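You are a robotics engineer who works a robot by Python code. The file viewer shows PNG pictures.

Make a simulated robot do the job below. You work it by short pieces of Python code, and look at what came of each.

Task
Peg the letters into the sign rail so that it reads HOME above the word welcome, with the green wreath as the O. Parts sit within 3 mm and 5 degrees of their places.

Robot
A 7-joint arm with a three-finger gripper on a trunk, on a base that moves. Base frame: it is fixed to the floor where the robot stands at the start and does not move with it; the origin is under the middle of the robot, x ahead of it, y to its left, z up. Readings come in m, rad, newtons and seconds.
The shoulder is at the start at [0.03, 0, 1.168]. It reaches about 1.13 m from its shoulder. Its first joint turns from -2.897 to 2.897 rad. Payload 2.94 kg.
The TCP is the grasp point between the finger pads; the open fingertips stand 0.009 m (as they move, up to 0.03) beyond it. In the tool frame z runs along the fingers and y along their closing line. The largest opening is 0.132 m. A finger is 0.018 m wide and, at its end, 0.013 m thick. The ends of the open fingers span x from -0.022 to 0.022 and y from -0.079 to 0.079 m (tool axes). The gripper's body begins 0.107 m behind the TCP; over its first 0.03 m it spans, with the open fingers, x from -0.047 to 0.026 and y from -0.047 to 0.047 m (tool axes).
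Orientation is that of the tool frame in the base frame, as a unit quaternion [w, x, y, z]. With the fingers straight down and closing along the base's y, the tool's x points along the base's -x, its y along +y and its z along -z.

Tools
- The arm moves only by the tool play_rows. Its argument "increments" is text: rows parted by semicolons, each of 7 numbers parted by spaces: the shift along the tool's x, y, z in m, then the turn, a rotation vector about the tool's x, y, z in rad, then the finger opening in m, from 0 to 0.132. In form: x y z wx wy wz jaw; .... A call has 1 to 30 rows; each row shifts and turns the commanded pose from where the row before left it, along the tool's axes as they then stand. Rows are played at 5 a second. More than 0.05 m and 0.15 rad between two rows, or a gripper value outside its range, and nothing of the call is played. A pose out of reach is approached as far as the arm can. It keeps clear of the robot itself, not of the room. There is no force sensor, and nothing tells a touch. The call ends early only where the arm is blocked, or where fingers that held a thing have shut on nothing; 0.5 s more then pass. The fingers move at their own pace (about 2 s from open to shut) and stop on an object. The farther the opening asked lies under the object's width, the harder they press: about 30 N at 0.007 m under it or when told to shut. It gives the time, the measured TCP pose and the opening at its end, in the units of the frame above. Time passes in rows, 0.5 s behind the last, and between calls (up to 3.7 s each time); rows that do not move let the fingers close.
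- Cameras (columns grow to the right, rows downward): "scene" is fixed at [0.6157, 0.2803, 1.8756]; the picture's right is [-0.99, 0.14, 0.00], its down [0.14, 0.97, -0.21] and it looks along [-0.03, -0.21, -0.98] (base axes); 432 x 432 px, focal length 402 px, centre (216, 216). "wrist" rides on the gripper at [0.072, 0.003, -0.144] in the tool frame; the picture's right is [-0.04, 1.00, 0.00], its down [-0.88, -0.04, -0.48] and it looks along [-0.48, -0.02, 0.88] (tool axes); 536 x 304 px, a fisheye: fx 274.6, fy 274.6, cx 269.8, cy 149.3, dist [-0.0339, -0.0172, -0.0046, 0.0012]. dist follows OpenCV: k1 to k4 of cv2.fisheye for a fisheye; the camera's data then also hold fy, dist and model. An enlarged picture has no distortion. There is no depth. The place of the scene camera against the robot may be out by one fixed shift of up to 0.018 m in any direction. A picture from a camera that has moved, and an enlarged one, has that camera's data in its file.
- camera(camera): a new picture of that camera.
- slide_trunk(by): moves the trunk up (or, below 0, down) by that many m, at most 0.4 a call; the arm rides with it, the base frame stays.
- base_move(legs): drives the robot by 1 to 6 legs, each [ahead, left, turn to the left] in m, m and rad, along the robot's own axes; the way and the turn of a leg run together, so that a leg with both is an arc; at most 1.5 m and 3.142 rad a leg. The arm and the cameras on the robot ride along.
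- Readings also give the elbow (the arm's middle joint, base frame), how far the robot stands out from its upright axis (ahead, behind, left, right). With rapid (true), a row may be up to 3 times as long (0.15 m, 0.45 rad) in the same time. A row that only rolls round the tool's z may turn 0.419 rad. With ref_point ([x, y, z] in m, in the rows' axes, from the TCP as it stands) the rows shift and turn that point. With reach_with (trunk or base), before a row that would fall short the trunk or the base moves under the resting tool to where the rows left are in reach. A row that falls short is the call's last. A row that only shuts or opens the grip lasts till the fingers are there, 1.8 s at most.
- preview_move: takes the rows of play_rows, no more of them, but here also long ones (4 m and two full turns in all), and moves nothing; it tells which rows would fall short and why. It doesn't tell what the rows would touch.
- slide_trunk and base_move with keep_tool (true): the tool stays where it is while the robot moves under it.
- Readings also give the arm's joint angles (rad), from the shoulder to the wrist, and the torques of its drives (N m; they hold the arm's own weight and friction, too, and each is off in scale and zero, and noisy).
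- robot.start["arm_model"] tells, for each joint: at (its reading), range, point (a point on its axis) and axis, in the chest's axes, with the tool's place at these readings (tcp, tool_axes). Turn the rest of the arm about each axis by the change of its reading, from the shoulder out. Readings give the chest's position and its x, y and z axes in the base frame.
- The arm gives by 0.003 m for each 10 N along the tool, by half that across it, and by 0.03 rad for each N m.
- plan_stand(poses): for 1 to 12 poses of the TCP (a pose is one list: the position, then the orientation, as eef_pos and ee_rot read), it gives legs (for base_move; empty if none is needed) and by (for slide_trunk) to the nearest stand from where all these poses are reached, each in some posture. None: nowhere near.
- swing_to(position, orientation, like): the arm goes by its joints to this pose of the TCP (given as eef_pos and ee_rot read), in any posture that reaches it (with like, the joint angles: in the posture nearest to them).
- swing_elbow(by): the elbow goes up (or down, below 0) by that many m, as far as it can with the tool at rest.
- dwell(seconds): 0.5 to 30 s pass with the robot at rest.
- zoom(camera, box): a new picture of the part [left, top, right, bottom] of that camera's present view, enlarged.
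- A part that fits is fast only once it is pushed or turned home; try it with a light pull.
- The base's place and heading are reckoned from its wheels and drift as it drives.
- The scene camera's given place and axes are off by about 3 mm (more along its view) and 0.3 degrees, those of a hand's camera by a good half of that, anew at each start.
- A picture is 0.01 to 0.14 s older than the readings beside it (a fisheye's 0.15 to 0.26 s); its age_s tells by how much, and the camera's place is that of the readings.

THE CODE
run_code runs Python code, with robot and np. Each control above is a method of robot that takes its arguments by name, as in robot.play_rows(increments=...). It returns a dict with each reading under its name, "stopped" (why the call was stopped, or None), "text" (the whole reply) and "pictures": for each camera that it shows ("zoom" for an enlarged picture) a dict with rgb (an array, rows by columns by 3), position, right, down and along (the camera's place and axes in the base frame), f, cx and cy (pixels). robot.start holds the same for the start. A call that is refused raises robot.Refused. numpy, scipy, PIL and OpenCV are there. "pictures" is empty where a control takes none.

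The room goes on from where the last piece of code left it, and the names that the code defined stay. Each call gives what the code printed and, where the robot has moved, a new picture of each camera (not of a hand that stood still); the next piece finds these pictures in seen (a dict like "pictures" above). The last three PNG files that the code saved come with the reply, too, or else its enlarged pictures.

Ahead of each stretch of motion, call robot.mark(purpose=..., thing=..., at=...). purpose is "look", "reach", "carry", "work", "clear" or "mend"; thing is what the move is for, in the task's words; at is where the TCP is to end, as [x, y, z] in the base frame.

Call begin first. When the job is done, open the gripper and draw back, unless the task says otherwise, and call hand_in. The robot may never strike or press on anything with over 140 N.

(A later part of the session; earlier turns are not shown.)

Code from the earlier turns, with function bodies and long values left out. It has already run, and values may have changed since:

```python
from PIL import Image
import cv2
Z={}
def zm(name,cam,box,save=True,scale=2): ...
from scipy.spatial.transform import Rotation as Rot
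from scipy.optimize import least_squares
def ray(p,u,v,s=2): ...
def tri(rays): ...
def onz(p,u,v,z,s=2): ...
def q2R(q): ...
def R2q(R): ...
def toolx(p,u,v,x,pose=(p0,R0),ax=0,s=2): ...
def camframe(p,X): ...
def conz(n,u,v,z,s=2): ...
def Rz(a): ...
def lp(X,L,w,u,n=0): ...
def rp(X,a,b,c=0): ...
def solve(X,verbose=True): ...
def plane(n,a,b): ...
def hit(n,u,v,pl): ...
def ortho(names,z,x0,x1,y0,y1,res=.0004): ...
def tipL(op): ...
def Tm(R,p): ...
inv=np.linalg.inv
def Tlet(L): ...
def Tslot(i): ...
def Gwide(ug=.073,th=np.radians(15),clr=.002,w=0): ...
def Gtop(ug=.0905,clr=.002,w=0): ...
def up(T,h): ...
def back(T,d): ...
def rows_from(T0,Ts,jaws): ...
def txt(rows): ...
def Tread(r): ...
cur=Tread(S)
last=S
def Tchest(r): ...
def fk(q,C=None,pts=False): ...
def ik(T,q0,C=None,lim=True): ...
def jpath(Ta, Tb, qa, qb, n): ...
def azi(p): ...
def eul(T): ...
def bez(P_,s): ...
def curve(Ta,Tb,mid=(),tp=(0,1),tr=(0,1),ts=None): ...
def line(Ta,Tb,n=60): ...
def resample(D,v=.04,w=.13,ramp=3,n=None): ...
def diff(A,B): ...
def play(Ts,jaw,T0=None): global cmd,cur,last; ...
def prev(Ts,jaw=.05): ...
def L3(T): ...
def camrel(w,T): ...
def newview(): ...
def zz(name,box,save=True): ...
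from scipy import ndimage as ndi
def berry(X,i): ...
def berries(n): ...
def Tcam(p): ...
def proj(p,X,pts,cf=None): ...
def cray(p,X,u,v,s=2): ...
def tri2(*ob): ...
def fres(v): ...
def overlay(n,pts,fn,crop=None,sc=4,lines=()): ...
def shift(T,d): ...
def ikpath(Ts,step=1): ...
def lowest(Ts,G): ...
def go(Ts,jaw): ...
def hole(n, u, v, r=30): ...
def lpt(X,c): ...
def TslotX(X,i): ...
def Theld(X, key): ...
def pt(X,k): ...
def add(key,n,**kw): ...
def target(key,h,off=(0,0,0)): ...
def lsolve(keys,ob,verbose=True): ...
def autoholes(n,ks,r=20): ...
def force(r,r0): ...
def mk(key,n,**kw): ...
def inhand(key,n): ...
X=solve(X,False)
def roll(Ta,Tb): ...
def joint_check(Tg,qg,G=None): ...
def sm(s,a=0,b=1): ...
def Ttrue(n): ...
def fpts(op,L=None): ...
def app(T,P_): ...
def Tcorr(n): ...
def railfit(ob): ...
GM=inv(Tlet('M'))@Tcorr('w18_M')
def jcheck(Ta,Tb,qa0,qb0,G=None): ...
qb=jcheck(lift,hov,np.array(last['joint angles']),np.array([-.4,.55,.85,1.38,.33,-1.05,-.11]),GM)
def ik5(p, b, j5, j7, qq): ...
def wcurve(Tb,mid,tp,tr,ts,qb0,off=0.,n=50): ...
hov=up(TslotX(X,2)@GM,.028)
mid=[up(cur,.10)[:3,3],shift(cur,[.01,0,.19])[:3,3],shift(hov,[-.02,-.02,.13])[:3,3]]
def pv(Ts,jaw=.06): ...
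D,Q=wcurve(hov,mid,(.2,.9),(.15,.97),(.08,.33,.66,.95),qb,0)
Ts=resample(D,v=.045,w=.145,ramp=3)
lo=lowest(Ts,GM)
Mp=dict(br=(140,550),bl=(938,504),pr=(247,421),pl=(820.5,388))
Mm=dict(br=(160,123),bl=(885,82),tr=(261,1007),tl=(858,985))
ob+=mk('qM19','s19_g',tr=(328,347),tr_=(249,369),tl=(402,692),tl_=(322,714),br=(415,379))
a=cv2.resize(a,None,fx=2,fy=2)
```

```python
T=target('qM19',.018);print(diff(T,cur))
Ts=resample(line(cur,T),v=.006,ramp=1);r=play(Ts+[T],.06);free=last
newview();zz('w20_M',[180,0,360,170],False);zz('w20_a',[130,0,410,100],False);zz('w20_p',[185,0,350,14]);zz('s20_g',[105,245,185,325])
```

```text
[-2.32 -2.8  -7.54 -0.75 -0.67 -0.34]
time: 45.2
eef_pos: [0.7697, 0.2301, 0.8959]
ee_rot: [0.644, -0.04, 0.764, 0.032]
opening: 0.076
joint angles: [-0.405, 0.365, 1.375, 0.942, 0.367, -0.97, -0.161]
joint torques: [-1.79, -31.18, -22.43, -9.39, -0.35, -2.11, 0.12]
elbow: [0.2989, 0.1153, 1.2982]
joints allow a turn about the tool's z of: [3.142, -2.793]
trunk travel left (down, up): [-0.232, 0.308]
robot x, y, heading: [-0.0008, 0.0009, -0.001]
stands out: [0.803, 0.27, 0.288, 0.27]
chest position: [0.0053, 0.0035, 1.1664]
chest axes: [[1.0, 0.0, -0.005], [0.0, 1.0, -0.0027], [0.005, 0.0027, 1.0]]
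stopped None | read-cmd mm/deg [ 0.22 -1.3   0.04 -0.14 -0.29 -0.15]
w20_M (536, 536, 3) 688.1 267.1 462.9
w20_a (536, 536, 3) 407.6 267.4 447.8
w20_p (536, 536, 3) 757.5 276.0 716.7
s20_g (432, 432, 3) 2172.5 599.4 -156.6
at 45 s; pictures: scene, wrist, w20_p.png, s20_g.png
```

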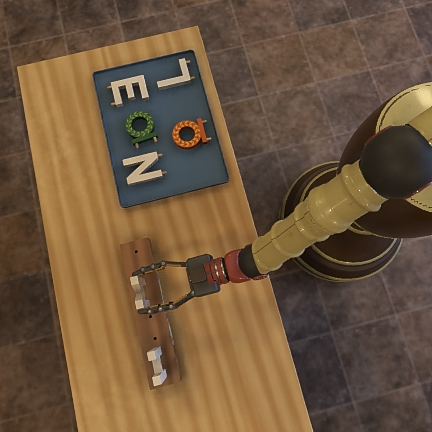

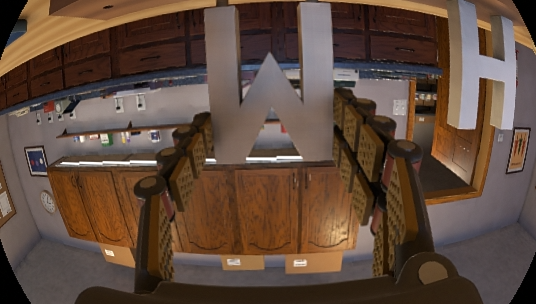

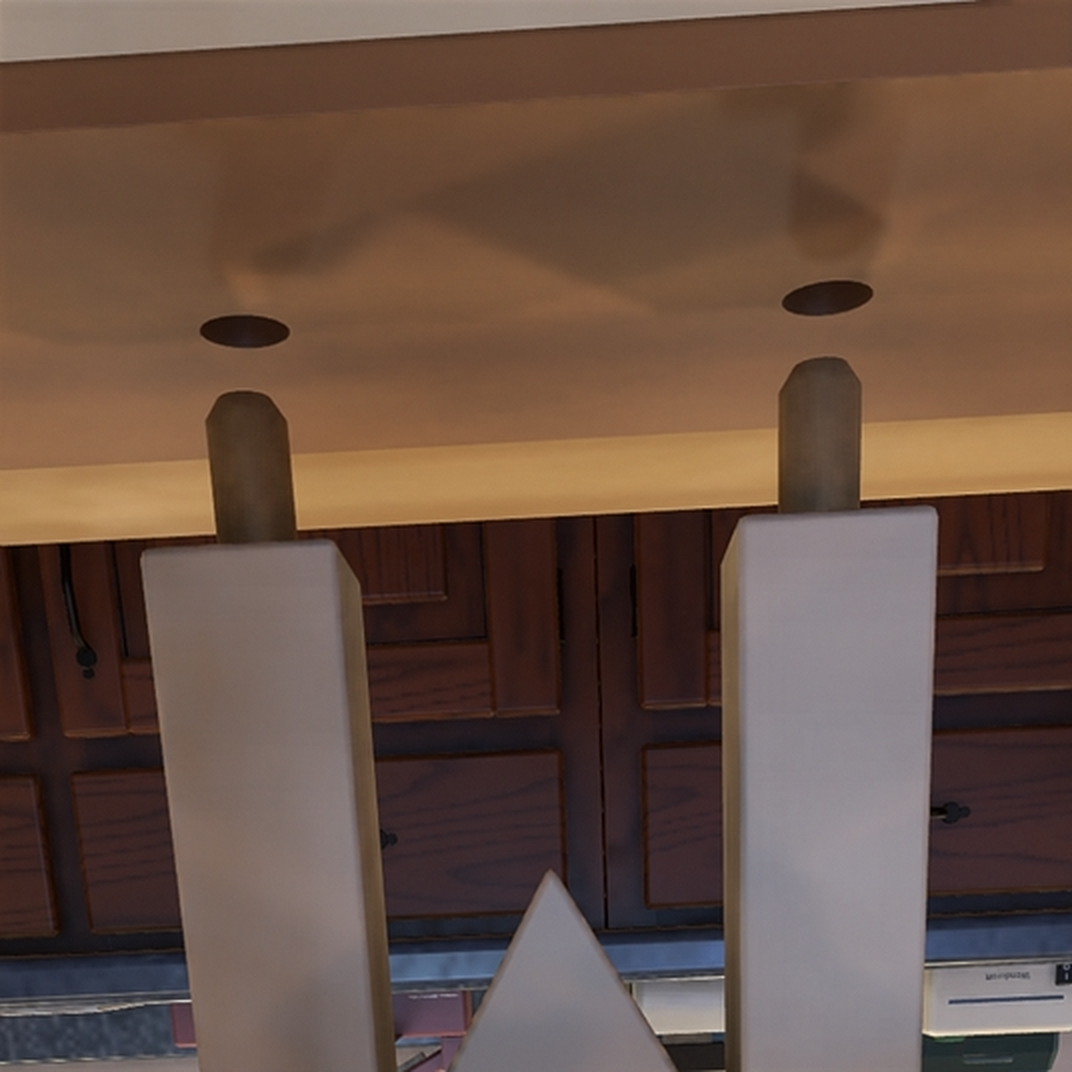

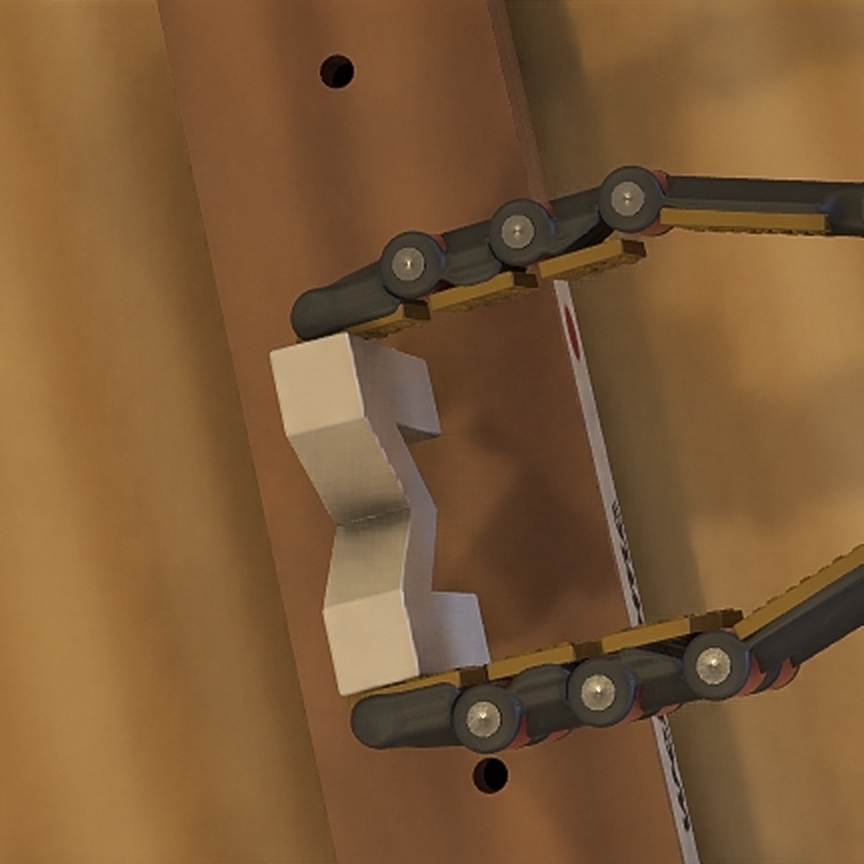

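```python
X['v20']=X['v19'].copy();X['qM20']=np.array([0,.02,0,0,0,0.])
ob=[('h5','w20_p',827.5,297.5),('h6','w20_p',244.5,331)]
ob+=mk('qM20','w20_p',**Mp)+mk('qM20','w20_M',**Mm)
ob+=mk('qM20','s20_g',tr=(348,331),tr_=(270,352),tl=(419,674),tl_=(340,696),br=(426,359))
lsolve(['v20','qM20'],ob)
ob+=autoholes('w20_a',['h4','h7']);lsolve(['v20','qM20'],ob)
assert np.abs(X['qM20'][[0,2]]).max()<.001
Ta=target('qM20',.016);Tb=target('qM20',-.002)
robot.mark(purpose='work',thing='letter M',at=L3(Tb))
Ts=line(cur,Ta,2)[1:]+resample(line(Ta,Tb),v=.003,ramp=1)+[Tb]
r=play(Ts,.06);print('force on the hand',force(last,free))
newview();zz('w21_M',[180,0,360,170],False);zz('w21_a',[130,0,410,100]);zz('w21_p',[185,0,350,14],False);zz('s21_g',[105,245,185,325])
```

```text
v20 [ 0.0011  0.001   0.001   0.0034  0.001  -0.0001] +- [0.0002 0.0001 0.0001 0.0012 0.0023 0.0024]
qM20 [ 0.0006  0.0199  0.0004  0.0046 -0.0051  0.0006] +- [0.0001 0.0001 0.0003 0.0022 0.0024 0.0011]
rms 0.6979150602846037
h4 w20_a [-0.6882  1.4007]
h7 w20_a [-0.8821 -0.795 ]
v20 [0.0011 0.001  0.001  0.003  0.001  0.0014] +- [0.0002 0.0001 0.0001 0.001  0.0021 0.0023]
qM20 [ 0.0006  0.0199  0.0004  0.0046 -0.0045  0.0009] +- [0.0001 0.0001 0.0002 0.0021 0.0024 0.001 ]
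rms 0.7136746141687303
time: 47.5
eef_pos: [0.7695, 0.2324, 0.8778]
ee_rot: [0.641, -0.04, 0.765, 0.034]
opening: 0.076
joint angles: [-0.403, 0.421, 1.368, 0.911, 0.356, -0.977, -0.15]
joint torques: [-2.07, -28.44, -20.99, -8.31, -0.48, -1.24, 0.06]
elbow: [0.3058, 0.1181, 1.2834]
joints allow a turn about the tool's z of: [3.142, -2.793]
trunk travel left (down, up): [-0.232, 0.308]
robot x, y, heading: [-0.0008, 0.0009, -0.001]
stands out: [0.804, 0.27, 0.289, 0.27]
chest position: [0.0049, 0.0013, 1.1671]
chest axes: [[1.0, -0.0001, -0.0043], [0.0001, 1.0, -0.0024], [0.0043, 0.0024, 1.0]]
stopped None | read-cmd mm/deg [-1.03  1.75  3.71  0.13  0.08 -0.11]
force on the hand [-1.3 -1.1  3.6]
w21_M (536, 536, 3) 688.1 267.1 462.9
w21_a (536, 536, 3) 407.6 267.4 447.8
w21_p (536, 536, 3) 757.5 276.0 716.7
s21_g (432, 432, 3) 2172.5 599.4 -156.6
at 48 s; pictures: scene, wrist, w21_a.png, s21_g.png
```

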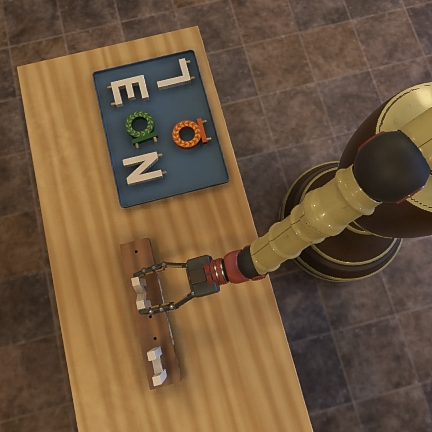

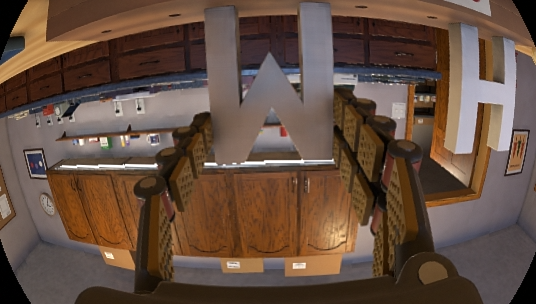

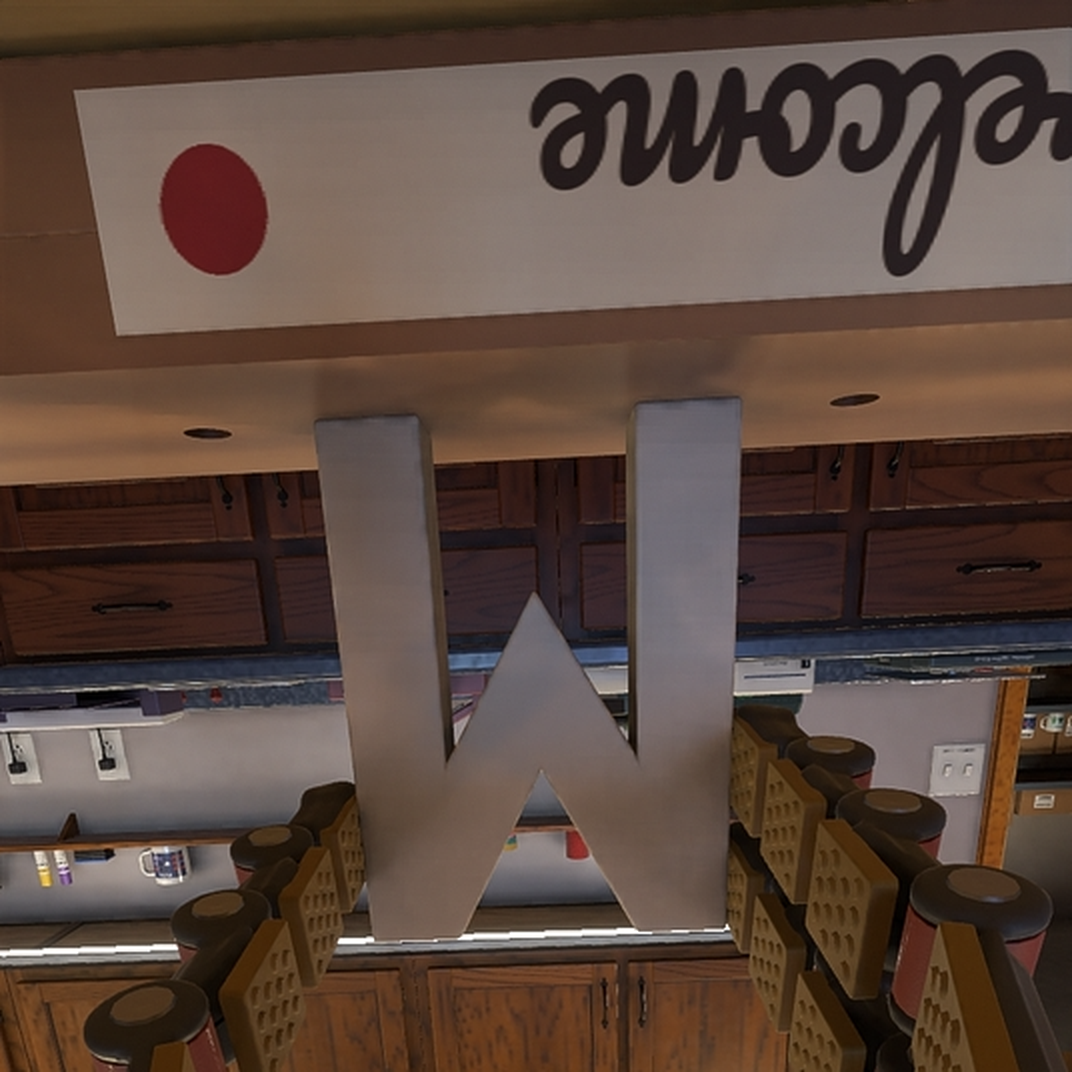

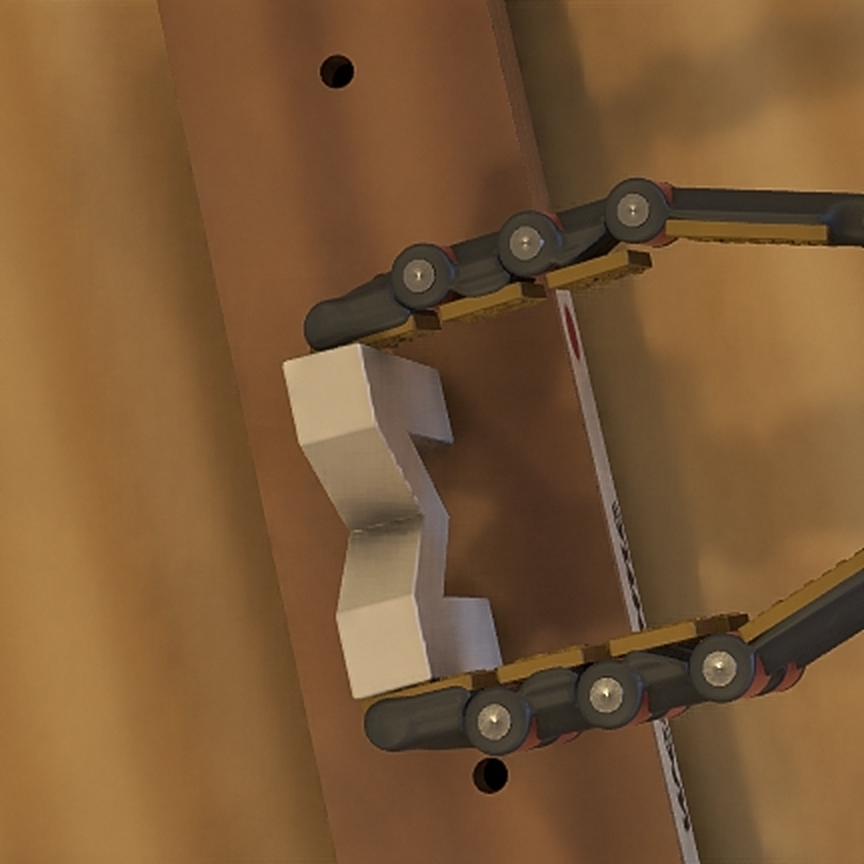

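```python
T=shift(cur,[0,0,-.006]);U_=shift(cur,[0,0,.0045])
r=play(line(cur,T,2)[1:]+[T,T]+line(T,U_,3)[1:]+[U_],.06);print('force on the hand',force(last,free))
newview();zz('w22_a',[130,0,410,100]);zz('s22_g',[105,245,185,325],False)
for n in('w21_a','w22_a'): print(hole(n,207,433,20),hole(n,854,400,20))
```

```text
time: 49.3
eef_pos: [0.7697, 0.2343, 0.8783]
ee_rot: [0.641, -0.041, 0.766, 0.032]
opening: 0.076
joint angles: [-0.405, 0.414, 1.368, 0.916, 0.358, -0.979, -0.154]
joint torques: [-1.97, -30.95, -21.63, -9.09, -0.48, -2.31, 0.18]
elbow: [0.3061, 0.1155, 1.2859]
joints allow a turn about the tool's z of: [3.142, -2.793]
trunk travel left (down, up): [-0.232, 0.308]
robot x, y, heading: [-0.0007, 0.0009, -0.001]
stands out: [0.804, 0.27, 0.29, 0.27]
chest position: [0.0068, 0.0034, 1.1673]
chest axes: [[1.0, 0.0001, -0.0054], [-0.0001, 1.0, -0.0028], [0.0054, 0.0028, 1.0]]
stopped None | read-cmd mm/deg [ 0.2   1.9  -4.   -0.25  0.06 -0.06]
force on the hand [ 2.7  0.1 -1.1]
w22_a (536, 536, 3) 407.6 267.4 447.8
s22_g (432, 432, 3) 2172.5 599.4 -156.6
(np.float64(207.0721216041397), np.float64(433.3056274256145)) (np.float64(854.3492111650486), np.float64(399.7691140776699))
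(np.float64(203.4919150285352), np.float64(430.34004438807864)) (np.float64(853.225935828877), np.float64(398.8801247771836))
at 49 s; pictures: scene, wrist, w22_a.png
```

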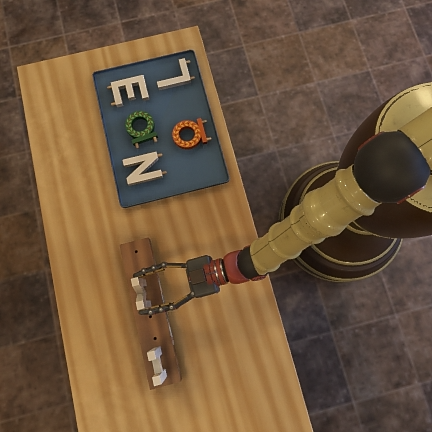

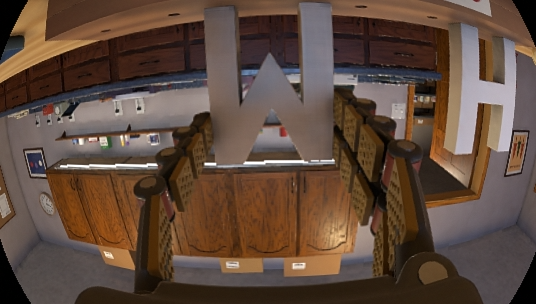

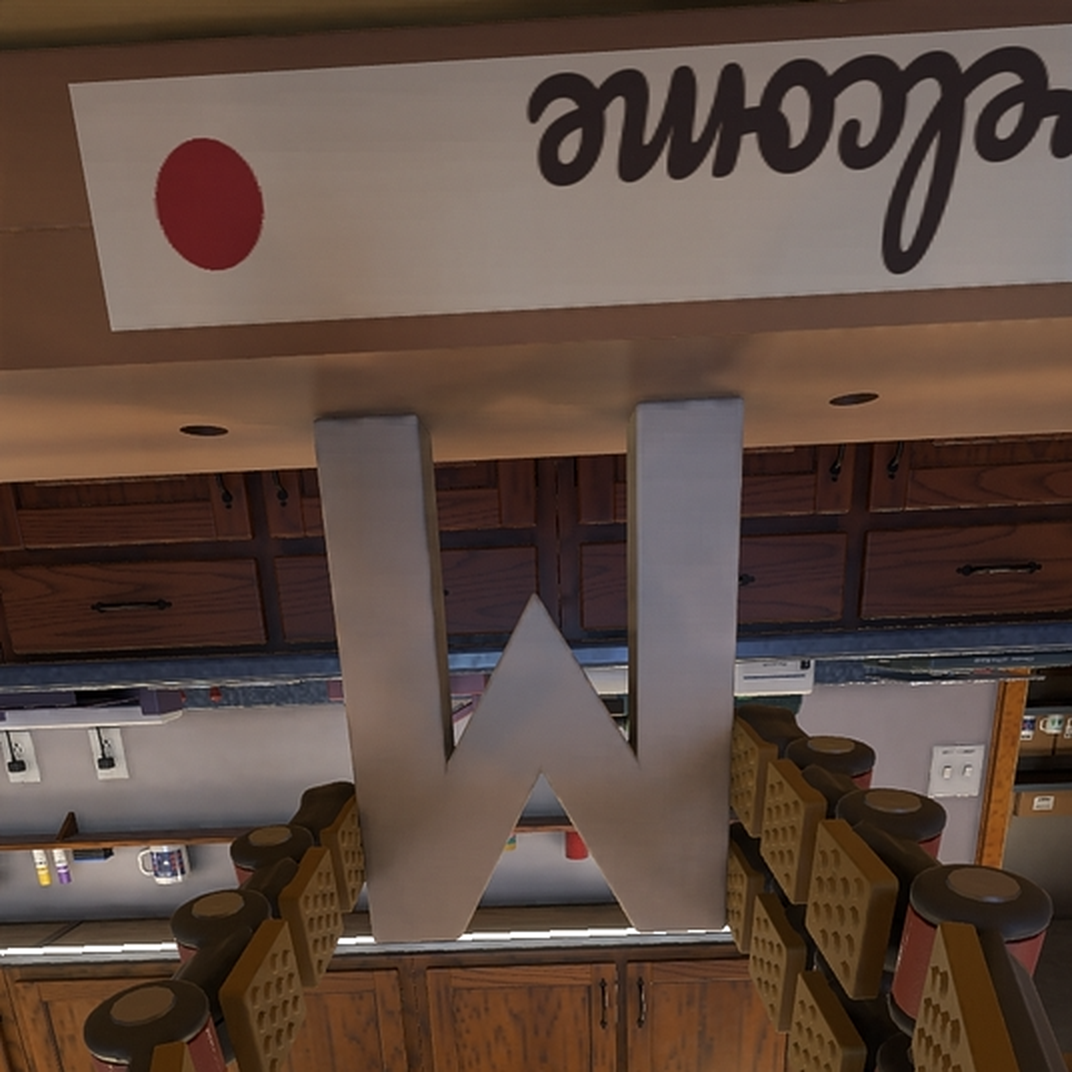

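```python
T=shift(cur,[0,0,-.0025]);r=play([T],.06);print('force on the hand',force(last,free))
out=shift(back(cur,.06),[0,-.004,.03])
robot.mark(purpose='clear',thing='letter M',at=L3(out))
def retreat(out,d=.045): return resample([Tm(cur[:3,:3],bez([cur[:3,3],back(cur,d)[:3,3],out[:3,3]],s_)) for s_ in np.linspace(0,1,60)],v=.03,ramp=2)
Ts=retreat(out);r=play([cur]+Ts,.088)
newview();zz('w23_a',[130,0,410,100]);zz('s23_g',[105,245,185,325])
for a_,pts_ in(('outer',[(470,401),(331,530),(601,525)]),('inner',[(468,455),(388,528),(541,520),(465,595)])):
    print(a_,[np.linalg.norm((inv(Tlet('O'))@np.r_[conz('s_E',u,v,X['zt'][0]),1])[:2]-[0,X['ring'][0]]).round(4) for u,v in pts_])
print(X['ring'],[(inv(Tlet('E'))@np.r_[conz('s_E',u,v,X['zt'][0]),1])[:2] for u,v in((454,131),(389,146),(331,160),(266,176),(492,284),(415,266),(362,280))])
```

```text
time: 50.0
eef_pos: [0.7706, 0.2329, 0.8784]
ee_rot: [0.642, -0.04, 0.765, 0.033]
opening: 0.076
joint angles: [-0.403, 0.417, 1.367, 0.915, 0.356, -0.979, -0.15]
joint torques: [-1.65, -30.57, -21.89, -8.66, -0.4, -2.02, 0.01]
elbow: [0.3047, 0.1178, 1.284]
joints allow a turn about the tool's z of: [3.142, -2.793]
trunk travel left (down, up): [-0.232, 0.308]
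robot x, y, heading: [-0.0008, 0.0009, -0.001]
stands out: [0.804, 0.27, 0.289, 0.27]
chest position: [0.0064, 0.0033, 1.1674]
chest axes: [[1.0, 0.0, -0.005], [0.0, 1.0, -0.0027], [0.005, 0.0027, 1.0]]
stopped None | read-cmd mm/deg [ 0.9  -1.4   2.6   0.17 -0.15 -0.01]
force on the hand [1.3 0.1 0.2]
time: 52.0
eef_pos: [0.7102, 0.2224, 0.9186]
ee_rot: [0.64, -0.041, 0.766, 0.033]
opening: 0.0882
joint angles: [-0.433, 0.178, 1.445, 1.124, 0.377, -1.025, -0.145]
joint torques: [-2.09, -27.39, -21.79, -8.03, -0.18, -2.21, 0.11]
elbow: [0.2643, 0.109, 1.3353]
joints allow a turn about the tool's z of: [3.142, -2.793]
trunk travel left (down, up): [-0.232, 0.308]
robot x, y, heading: [-0.0008, 0.0009, -0.001]
stands out: [0.743, 0.27, 0.285, 0.27]
chest position: [0.0048, 0.0033, 1.1663]
chest axes: [[1.0, 0.0, -0.0041], [0.0, 1.0, -0.0024], [0.0041, 0.0024, 1.0]]
stopped None | read-cmd mm/deg [-1.63 -0.39 -0.21 -0.09  0.25  0.09]
w23_a (536, 536, 3) 407.6 267.4 447.8
s23_g (432, 432, 3) 2172.5 599.4 -156.6
outer [np.float64(0.0422), np.float64(0.0416), np.float64(0.0427)]
inner [np.float64(0.0238), np.float64(0.0238), np.float64(0.0239), np.float64(0.0234)]
[0.052  0.0328 0.082 ] [array([-0.018 ,  0.0803]), array([-0.0182,  0.0591]), array([-0.0182,  0.0401]), array([-0.018 ,  0.0189]), array([0.0376, 0.0803]), array([0.0251, 0.0581]), array([0.0255, 0.0408])]
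at 52 s; pictures: scene, wrist, w23_a.png, s23_g.png
```

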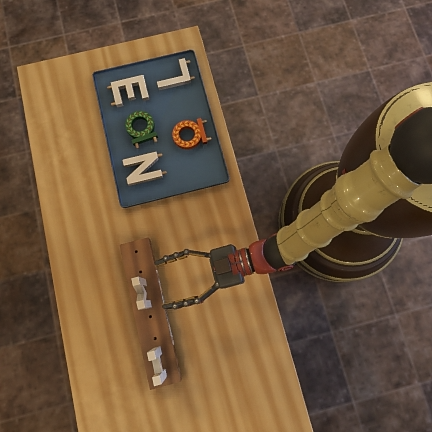

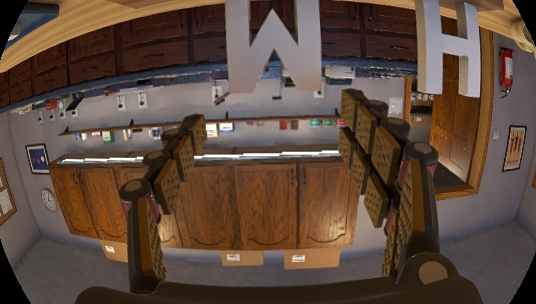

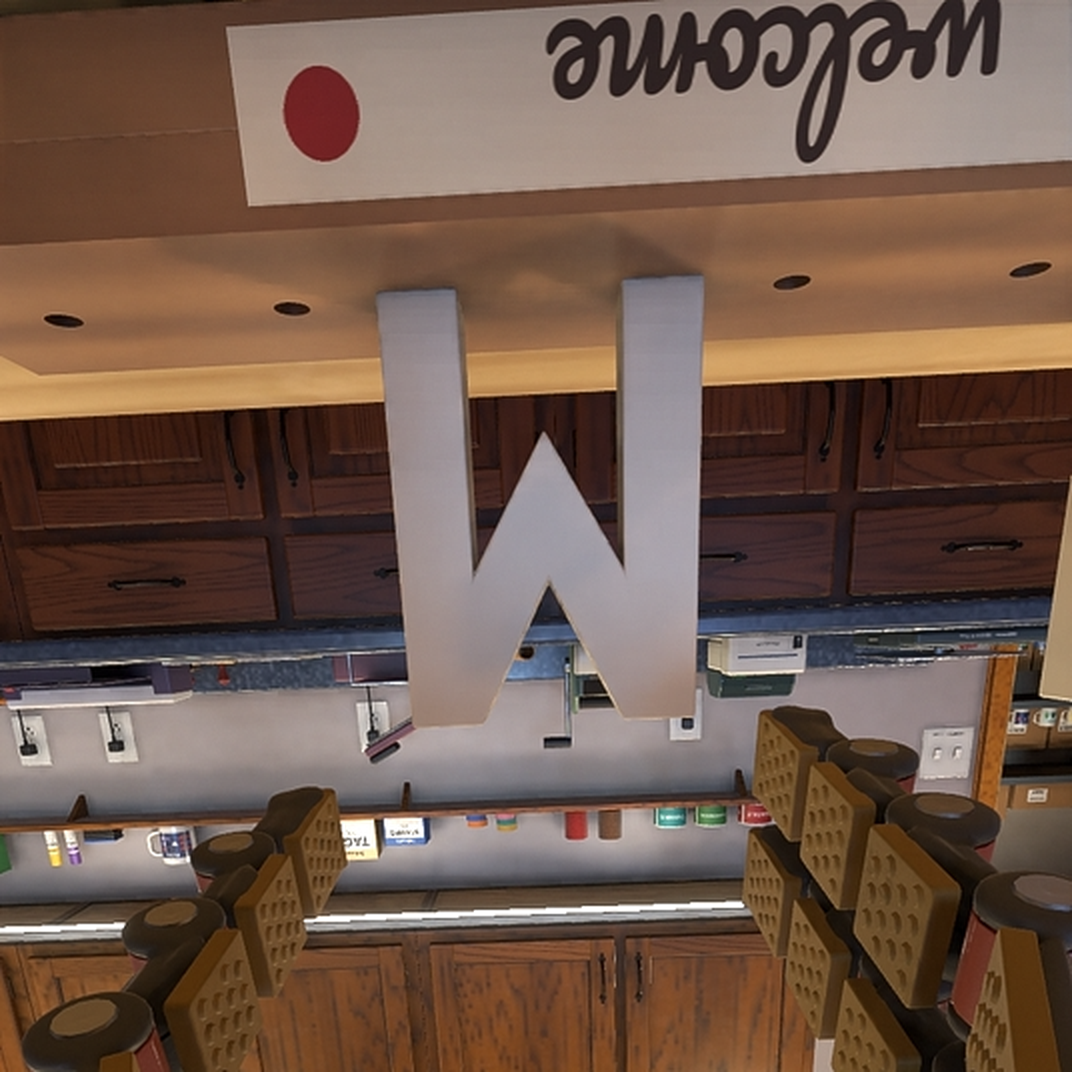

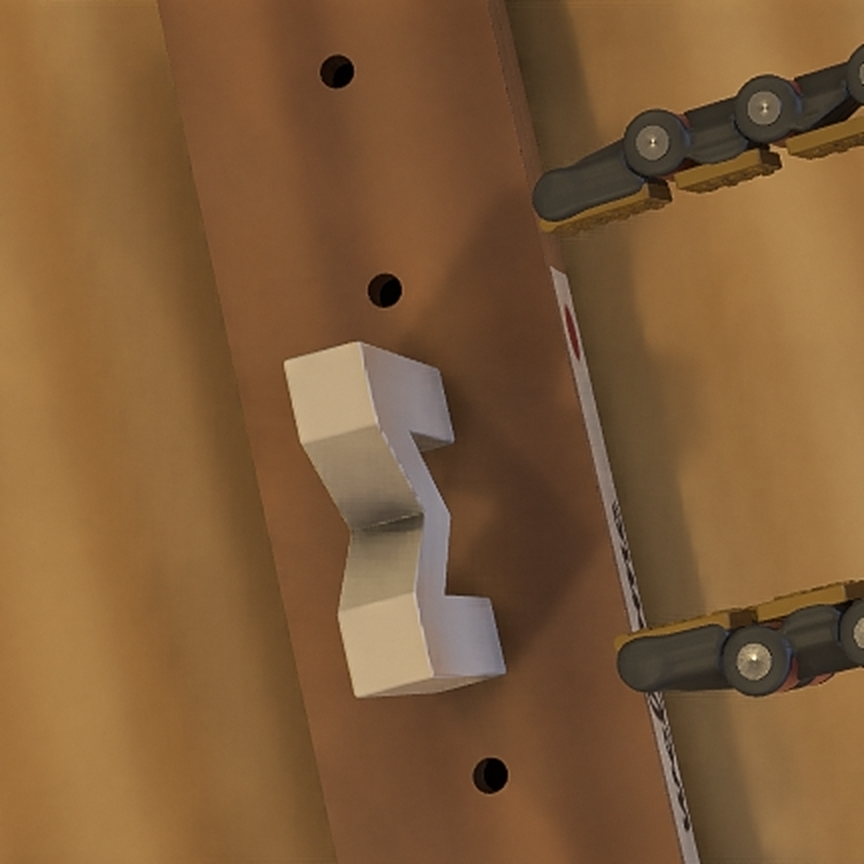

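```python
def fixend(D,Tb):
    n=len(D)-1;rv=Rot.from_matrix(Tb[:3,:3]@D[-1][:3,:3].T).as_rotvec()
    return [Tm(Rot.from_rotvec(rv*sm(i/n,.75,1)).as_matrix()@T[:3,:3],T[:3,3]) for i,T in enumerate(D)]
gO=Tlet('O')@Gtop(ug=.0841,clr=0);preO=back(gO,.045)
mid=[np.array([.66,.05,.95]),up(gO,.15)[:3,3]+[-.01,.01,0]]
for off in(-.2,.2,0):
    D,Q=wcurve(preO,mid,(0,.85),(-.2,1.),(0,.25,.7,.95),np.array([.37,1.1,.15,.9,0,.96,2.54]),off);D=fixend(D,preO)
    Ts=resample(D,v=.047,w=.146,ramp=2);Ts.append(Ts[-1]);print(off,len(Ts),pv(Ts[:30],.032))
print(np.c_[Q[::5],[T[:3,3] for T in D[::5]]])
```

```text
-0.2 27 every row is in reach
0.2 27 every row is in reach
0 26 every row is in reach
[[-0.433   0.178   1.445   1.124   0.377  -1.025  -0.145   0.7102  0.2224  0.9186]
 [-0.3202  0.0645  1.4543  1.248   0.2443 -0.9757  0.1455  0.6993  0.1666  0.9268]
 [-0.1645 -0.0356  1.4009  1.3662  0.0392 -0.7883  0.5297  0.6958  0.1046  0.9325]
 [-0.0556 -0.0725  1.2983  1.4161  0.     -0.4959  0.8652  0.6984  0.039   0.9351]
 [ 0.0432 -0.0199  1.1692  1.3735  0.     -0.1404  1.1991  0.7055 -0.0273  0.9344]
 [ 0.1354  0.1231  1.0276  1.2481  0.      0.2267  1.533   0.7158 -0.0914  0.9299]
 [ 0.2155  0.3289  0.8782  1.0756  0.      0.5656  1.8482  0.728  -0.1507  0.9214]
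 [ 0.2801  0.5564  0.7297  0.8941  0.      0.8435  2.126   0.7405 -0.2023  0.9084]
 [ 0.3281  0.7546  0.6069  0.7427  0.0013  1.0202  2.3468  0.7521 -0.2435  0.8906]
 [ 0.3587  0.8707  0.5498  0.6593  0.0032  1.0586  2.4924  0.7613 -0.2715  0.8676]
 [ 0.3705  0.9511  0.5241  0.6099  0.0036  1.0534  2.5452  0.7666 -0.2834  0.839 ]]
at 52 s; pictures: scene, wrist
```

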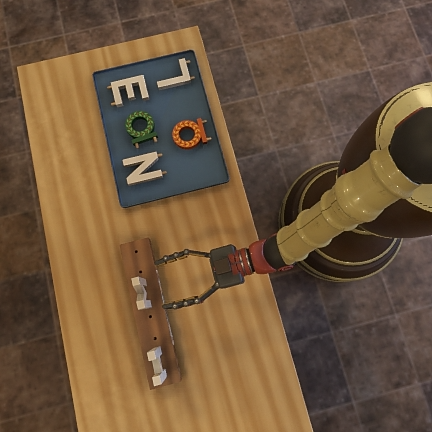

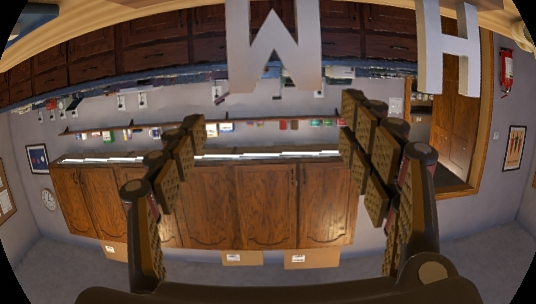

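```python
robot.mark(purpose='reach',thing='green wreath',at=L3(gO))
r=go(Ts,.032)
newview();zz('w24_O',[130,40,330,240]);zz('s24_g',[95,75,185,165])
```

```text
26 every row is in reach
time: 58.2
eef_pos: [0.7674, -0.2854, 0.8384]
ee_rot: [-0.004, 0.994, 0.112, 0.0]
opening: 0.0326
joint angles: [0.372, 0.925, 0.557, 0.611, 0.007, 1.047, 2.541]
joint torques: [-1.28, -41.68, -25.86, -11.55, -0.05, 0.12, 0.11]
elbow: [0.407, -0.1459, 1.2806]
joints allow a turn about the tool's z of: [0.349, -5.411]
trunk travel left (down, up): [-0.232, 0.308]
robot x, y, heading: [-0.0008, 0.0009, -0.001]
stands out: [0.863, 0.27, 0.271, 0.342]
chest position: [0.0085, -0.0012, 1.167]
chest axes: [[1.0, 0.0, -0.0066], [0.0, 1.0, 0.0014], [0.0066, -0.0014, 1.0]]
stopped None | read-cmd mm/deg [ 0.76 -1.96 -0.56  0.46  0.05  0.18]
w24_O (536, 536, 3) 621.9 383.2 296.1
s24_g (432, 432, 3) 1931.1 580.8 676.8
at 58 s; pictures: scene, wrist, w24_O.png, s24_g.png
```

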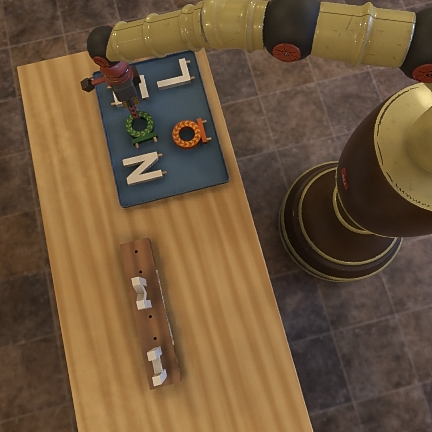

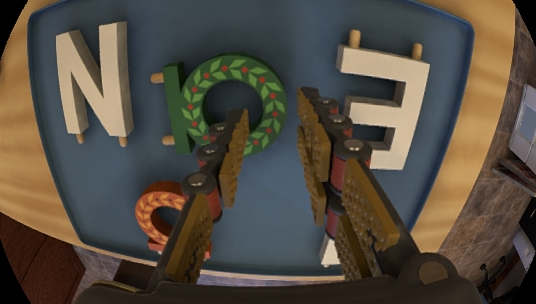

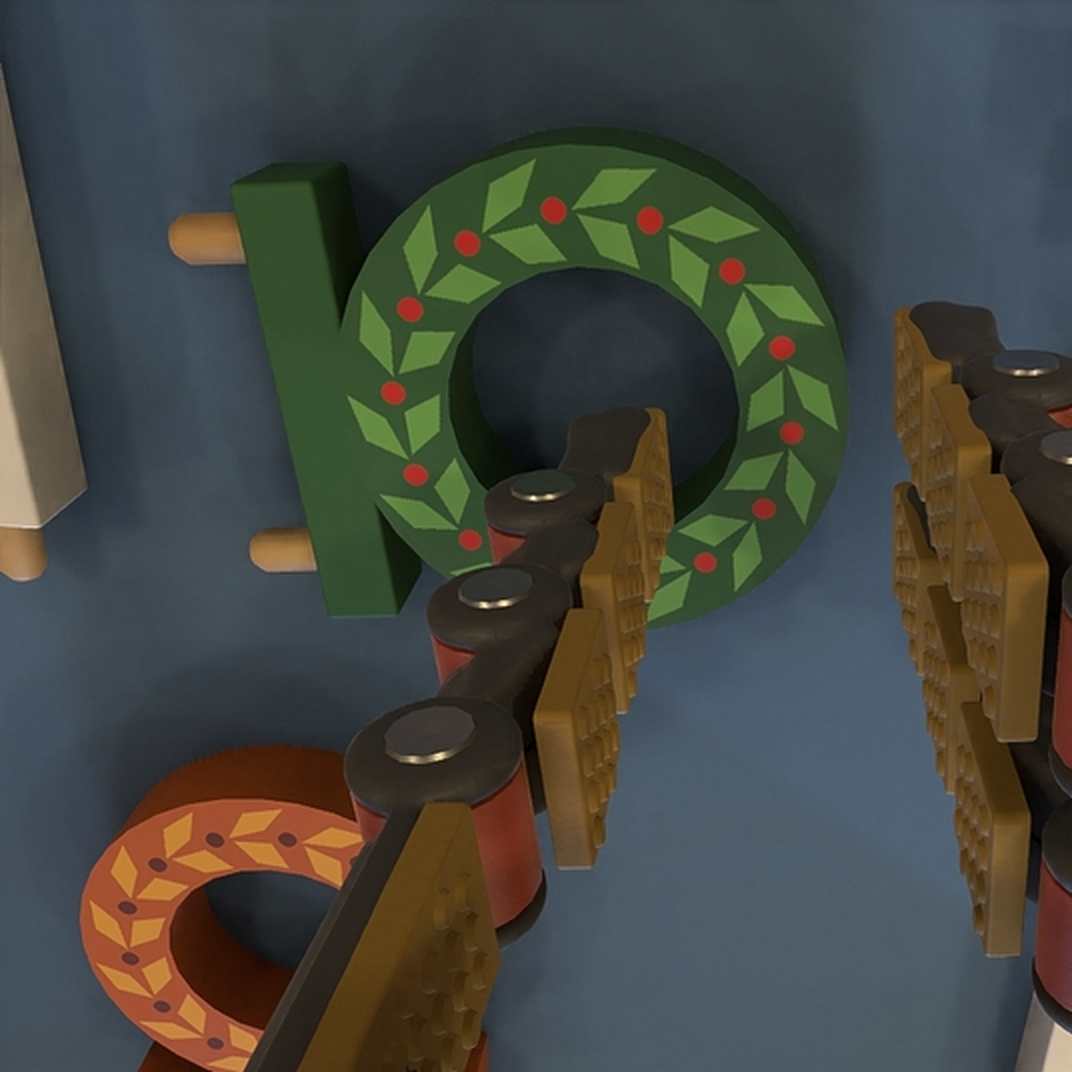

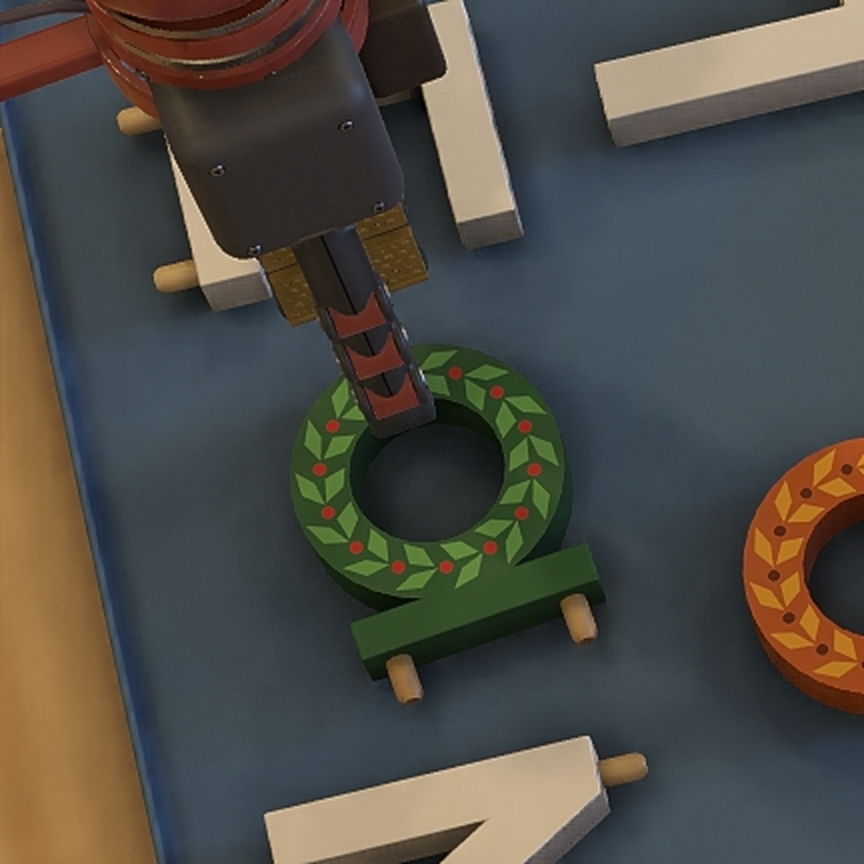

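```python
def berries(n):
    im=Z[n]['rgb'].astype(float);m=(im[...,0]>1.7*im[...,1])&(im[...,0]>55)
    lab,k=ndi.label(m);out=[]
    for i,sl in enumerate(ndi.find_objects(lab),1):
        mm=lab==i;a=mm.sum()
        if 12<a<1500:
            ring=ndi.binary_dilation(mm,iterations=5)&~ndi.binary_dilation(mm,iterations=3)
            if (im[ring][:,1]>im[ring][:,0]).mean()>.9:
                c=ndi.center_of_mass(mm);out.append((c[1]+.5,c[0]+.5))
    return np.array(out)
def bobs(n,pre='b',tol=18):
    pr=proj(Z[n],X,[pt(X,pre+'%d'%i) for i in range(14)]);o=[]
    for u,v in berries(n):
        d=np.linalg.norm(pr-[u,v],axis=1);i=d.argmin()
        if d[i]<tol: o.append((pre+'%d'%i,n,2*u-.5,2*v-.5))
    print(len(o),'berries');return o
X['v24']=np.zeros(6)
ob=[('O_bl','w24_O',230,184),('O_br','w24_O',329,617)]+bobs('w24_O')
lsolve(['v24'],ob)
Tt=Ttrue('w24_O');G=inv(Tlet('O'))@Tt;print(G,app(G,fpts(.0326))[:6])
overlay('s24_g',app(Tt,fpts(.0326)),'o.png',[200,150,620,570],4)
```

```text
12 berries
v24 [ 0.0001  0.0044 -0.0001  0.0037  0.0008  0.0028] +- [0.0002 0.0002 0.0003 0.0031 0.0027 0.0014]
rms 1.0757903146399361
('O_bl', 'w24_O', 230, 184) [-2.8946  3.5962]
[[-1.     -0.0074 -0.0008 -0.0006]
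 [-0.0074  0.9999 -0.008   0.0832]
 [ 0.0009 -0.0079 -1.      0.0525]
 [ 0.      0.      0.      1.    ]] [[-0.0095  0.0659  0.026 ]
 [ 0.0085  0.066   0.026 ]
 [-0.0227  0.0998  0.0257]
 [-0.0047  0.0999  0.0257]
 [ 0.0033  0.1     0.0257]
 [ 0.0213  0.1001  0.0257]]
at 58 s; pictures: o.png
```

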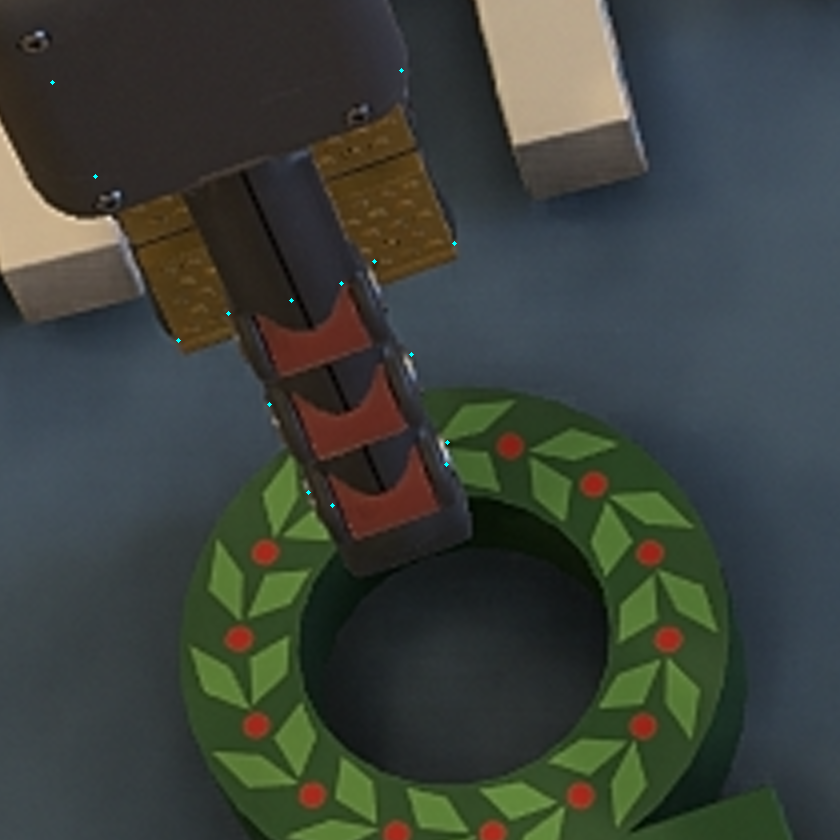

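```python
zz('w24_E',[325,25,445,175]);zz('w24_N',[45,15,145,150]);zz('w24_b',[135,50,235,165])
```

```text
w24_E (536, 536, 3) 748.9 -127.7 452.1
w24_N (536, 536, 3) 612.9 838.1 517.0
w24_b (536, 536, 3) 1102.8 654.6 466.1
at 58 s; pictures: w24_E.png, w24_N.png, w24_b.png
```

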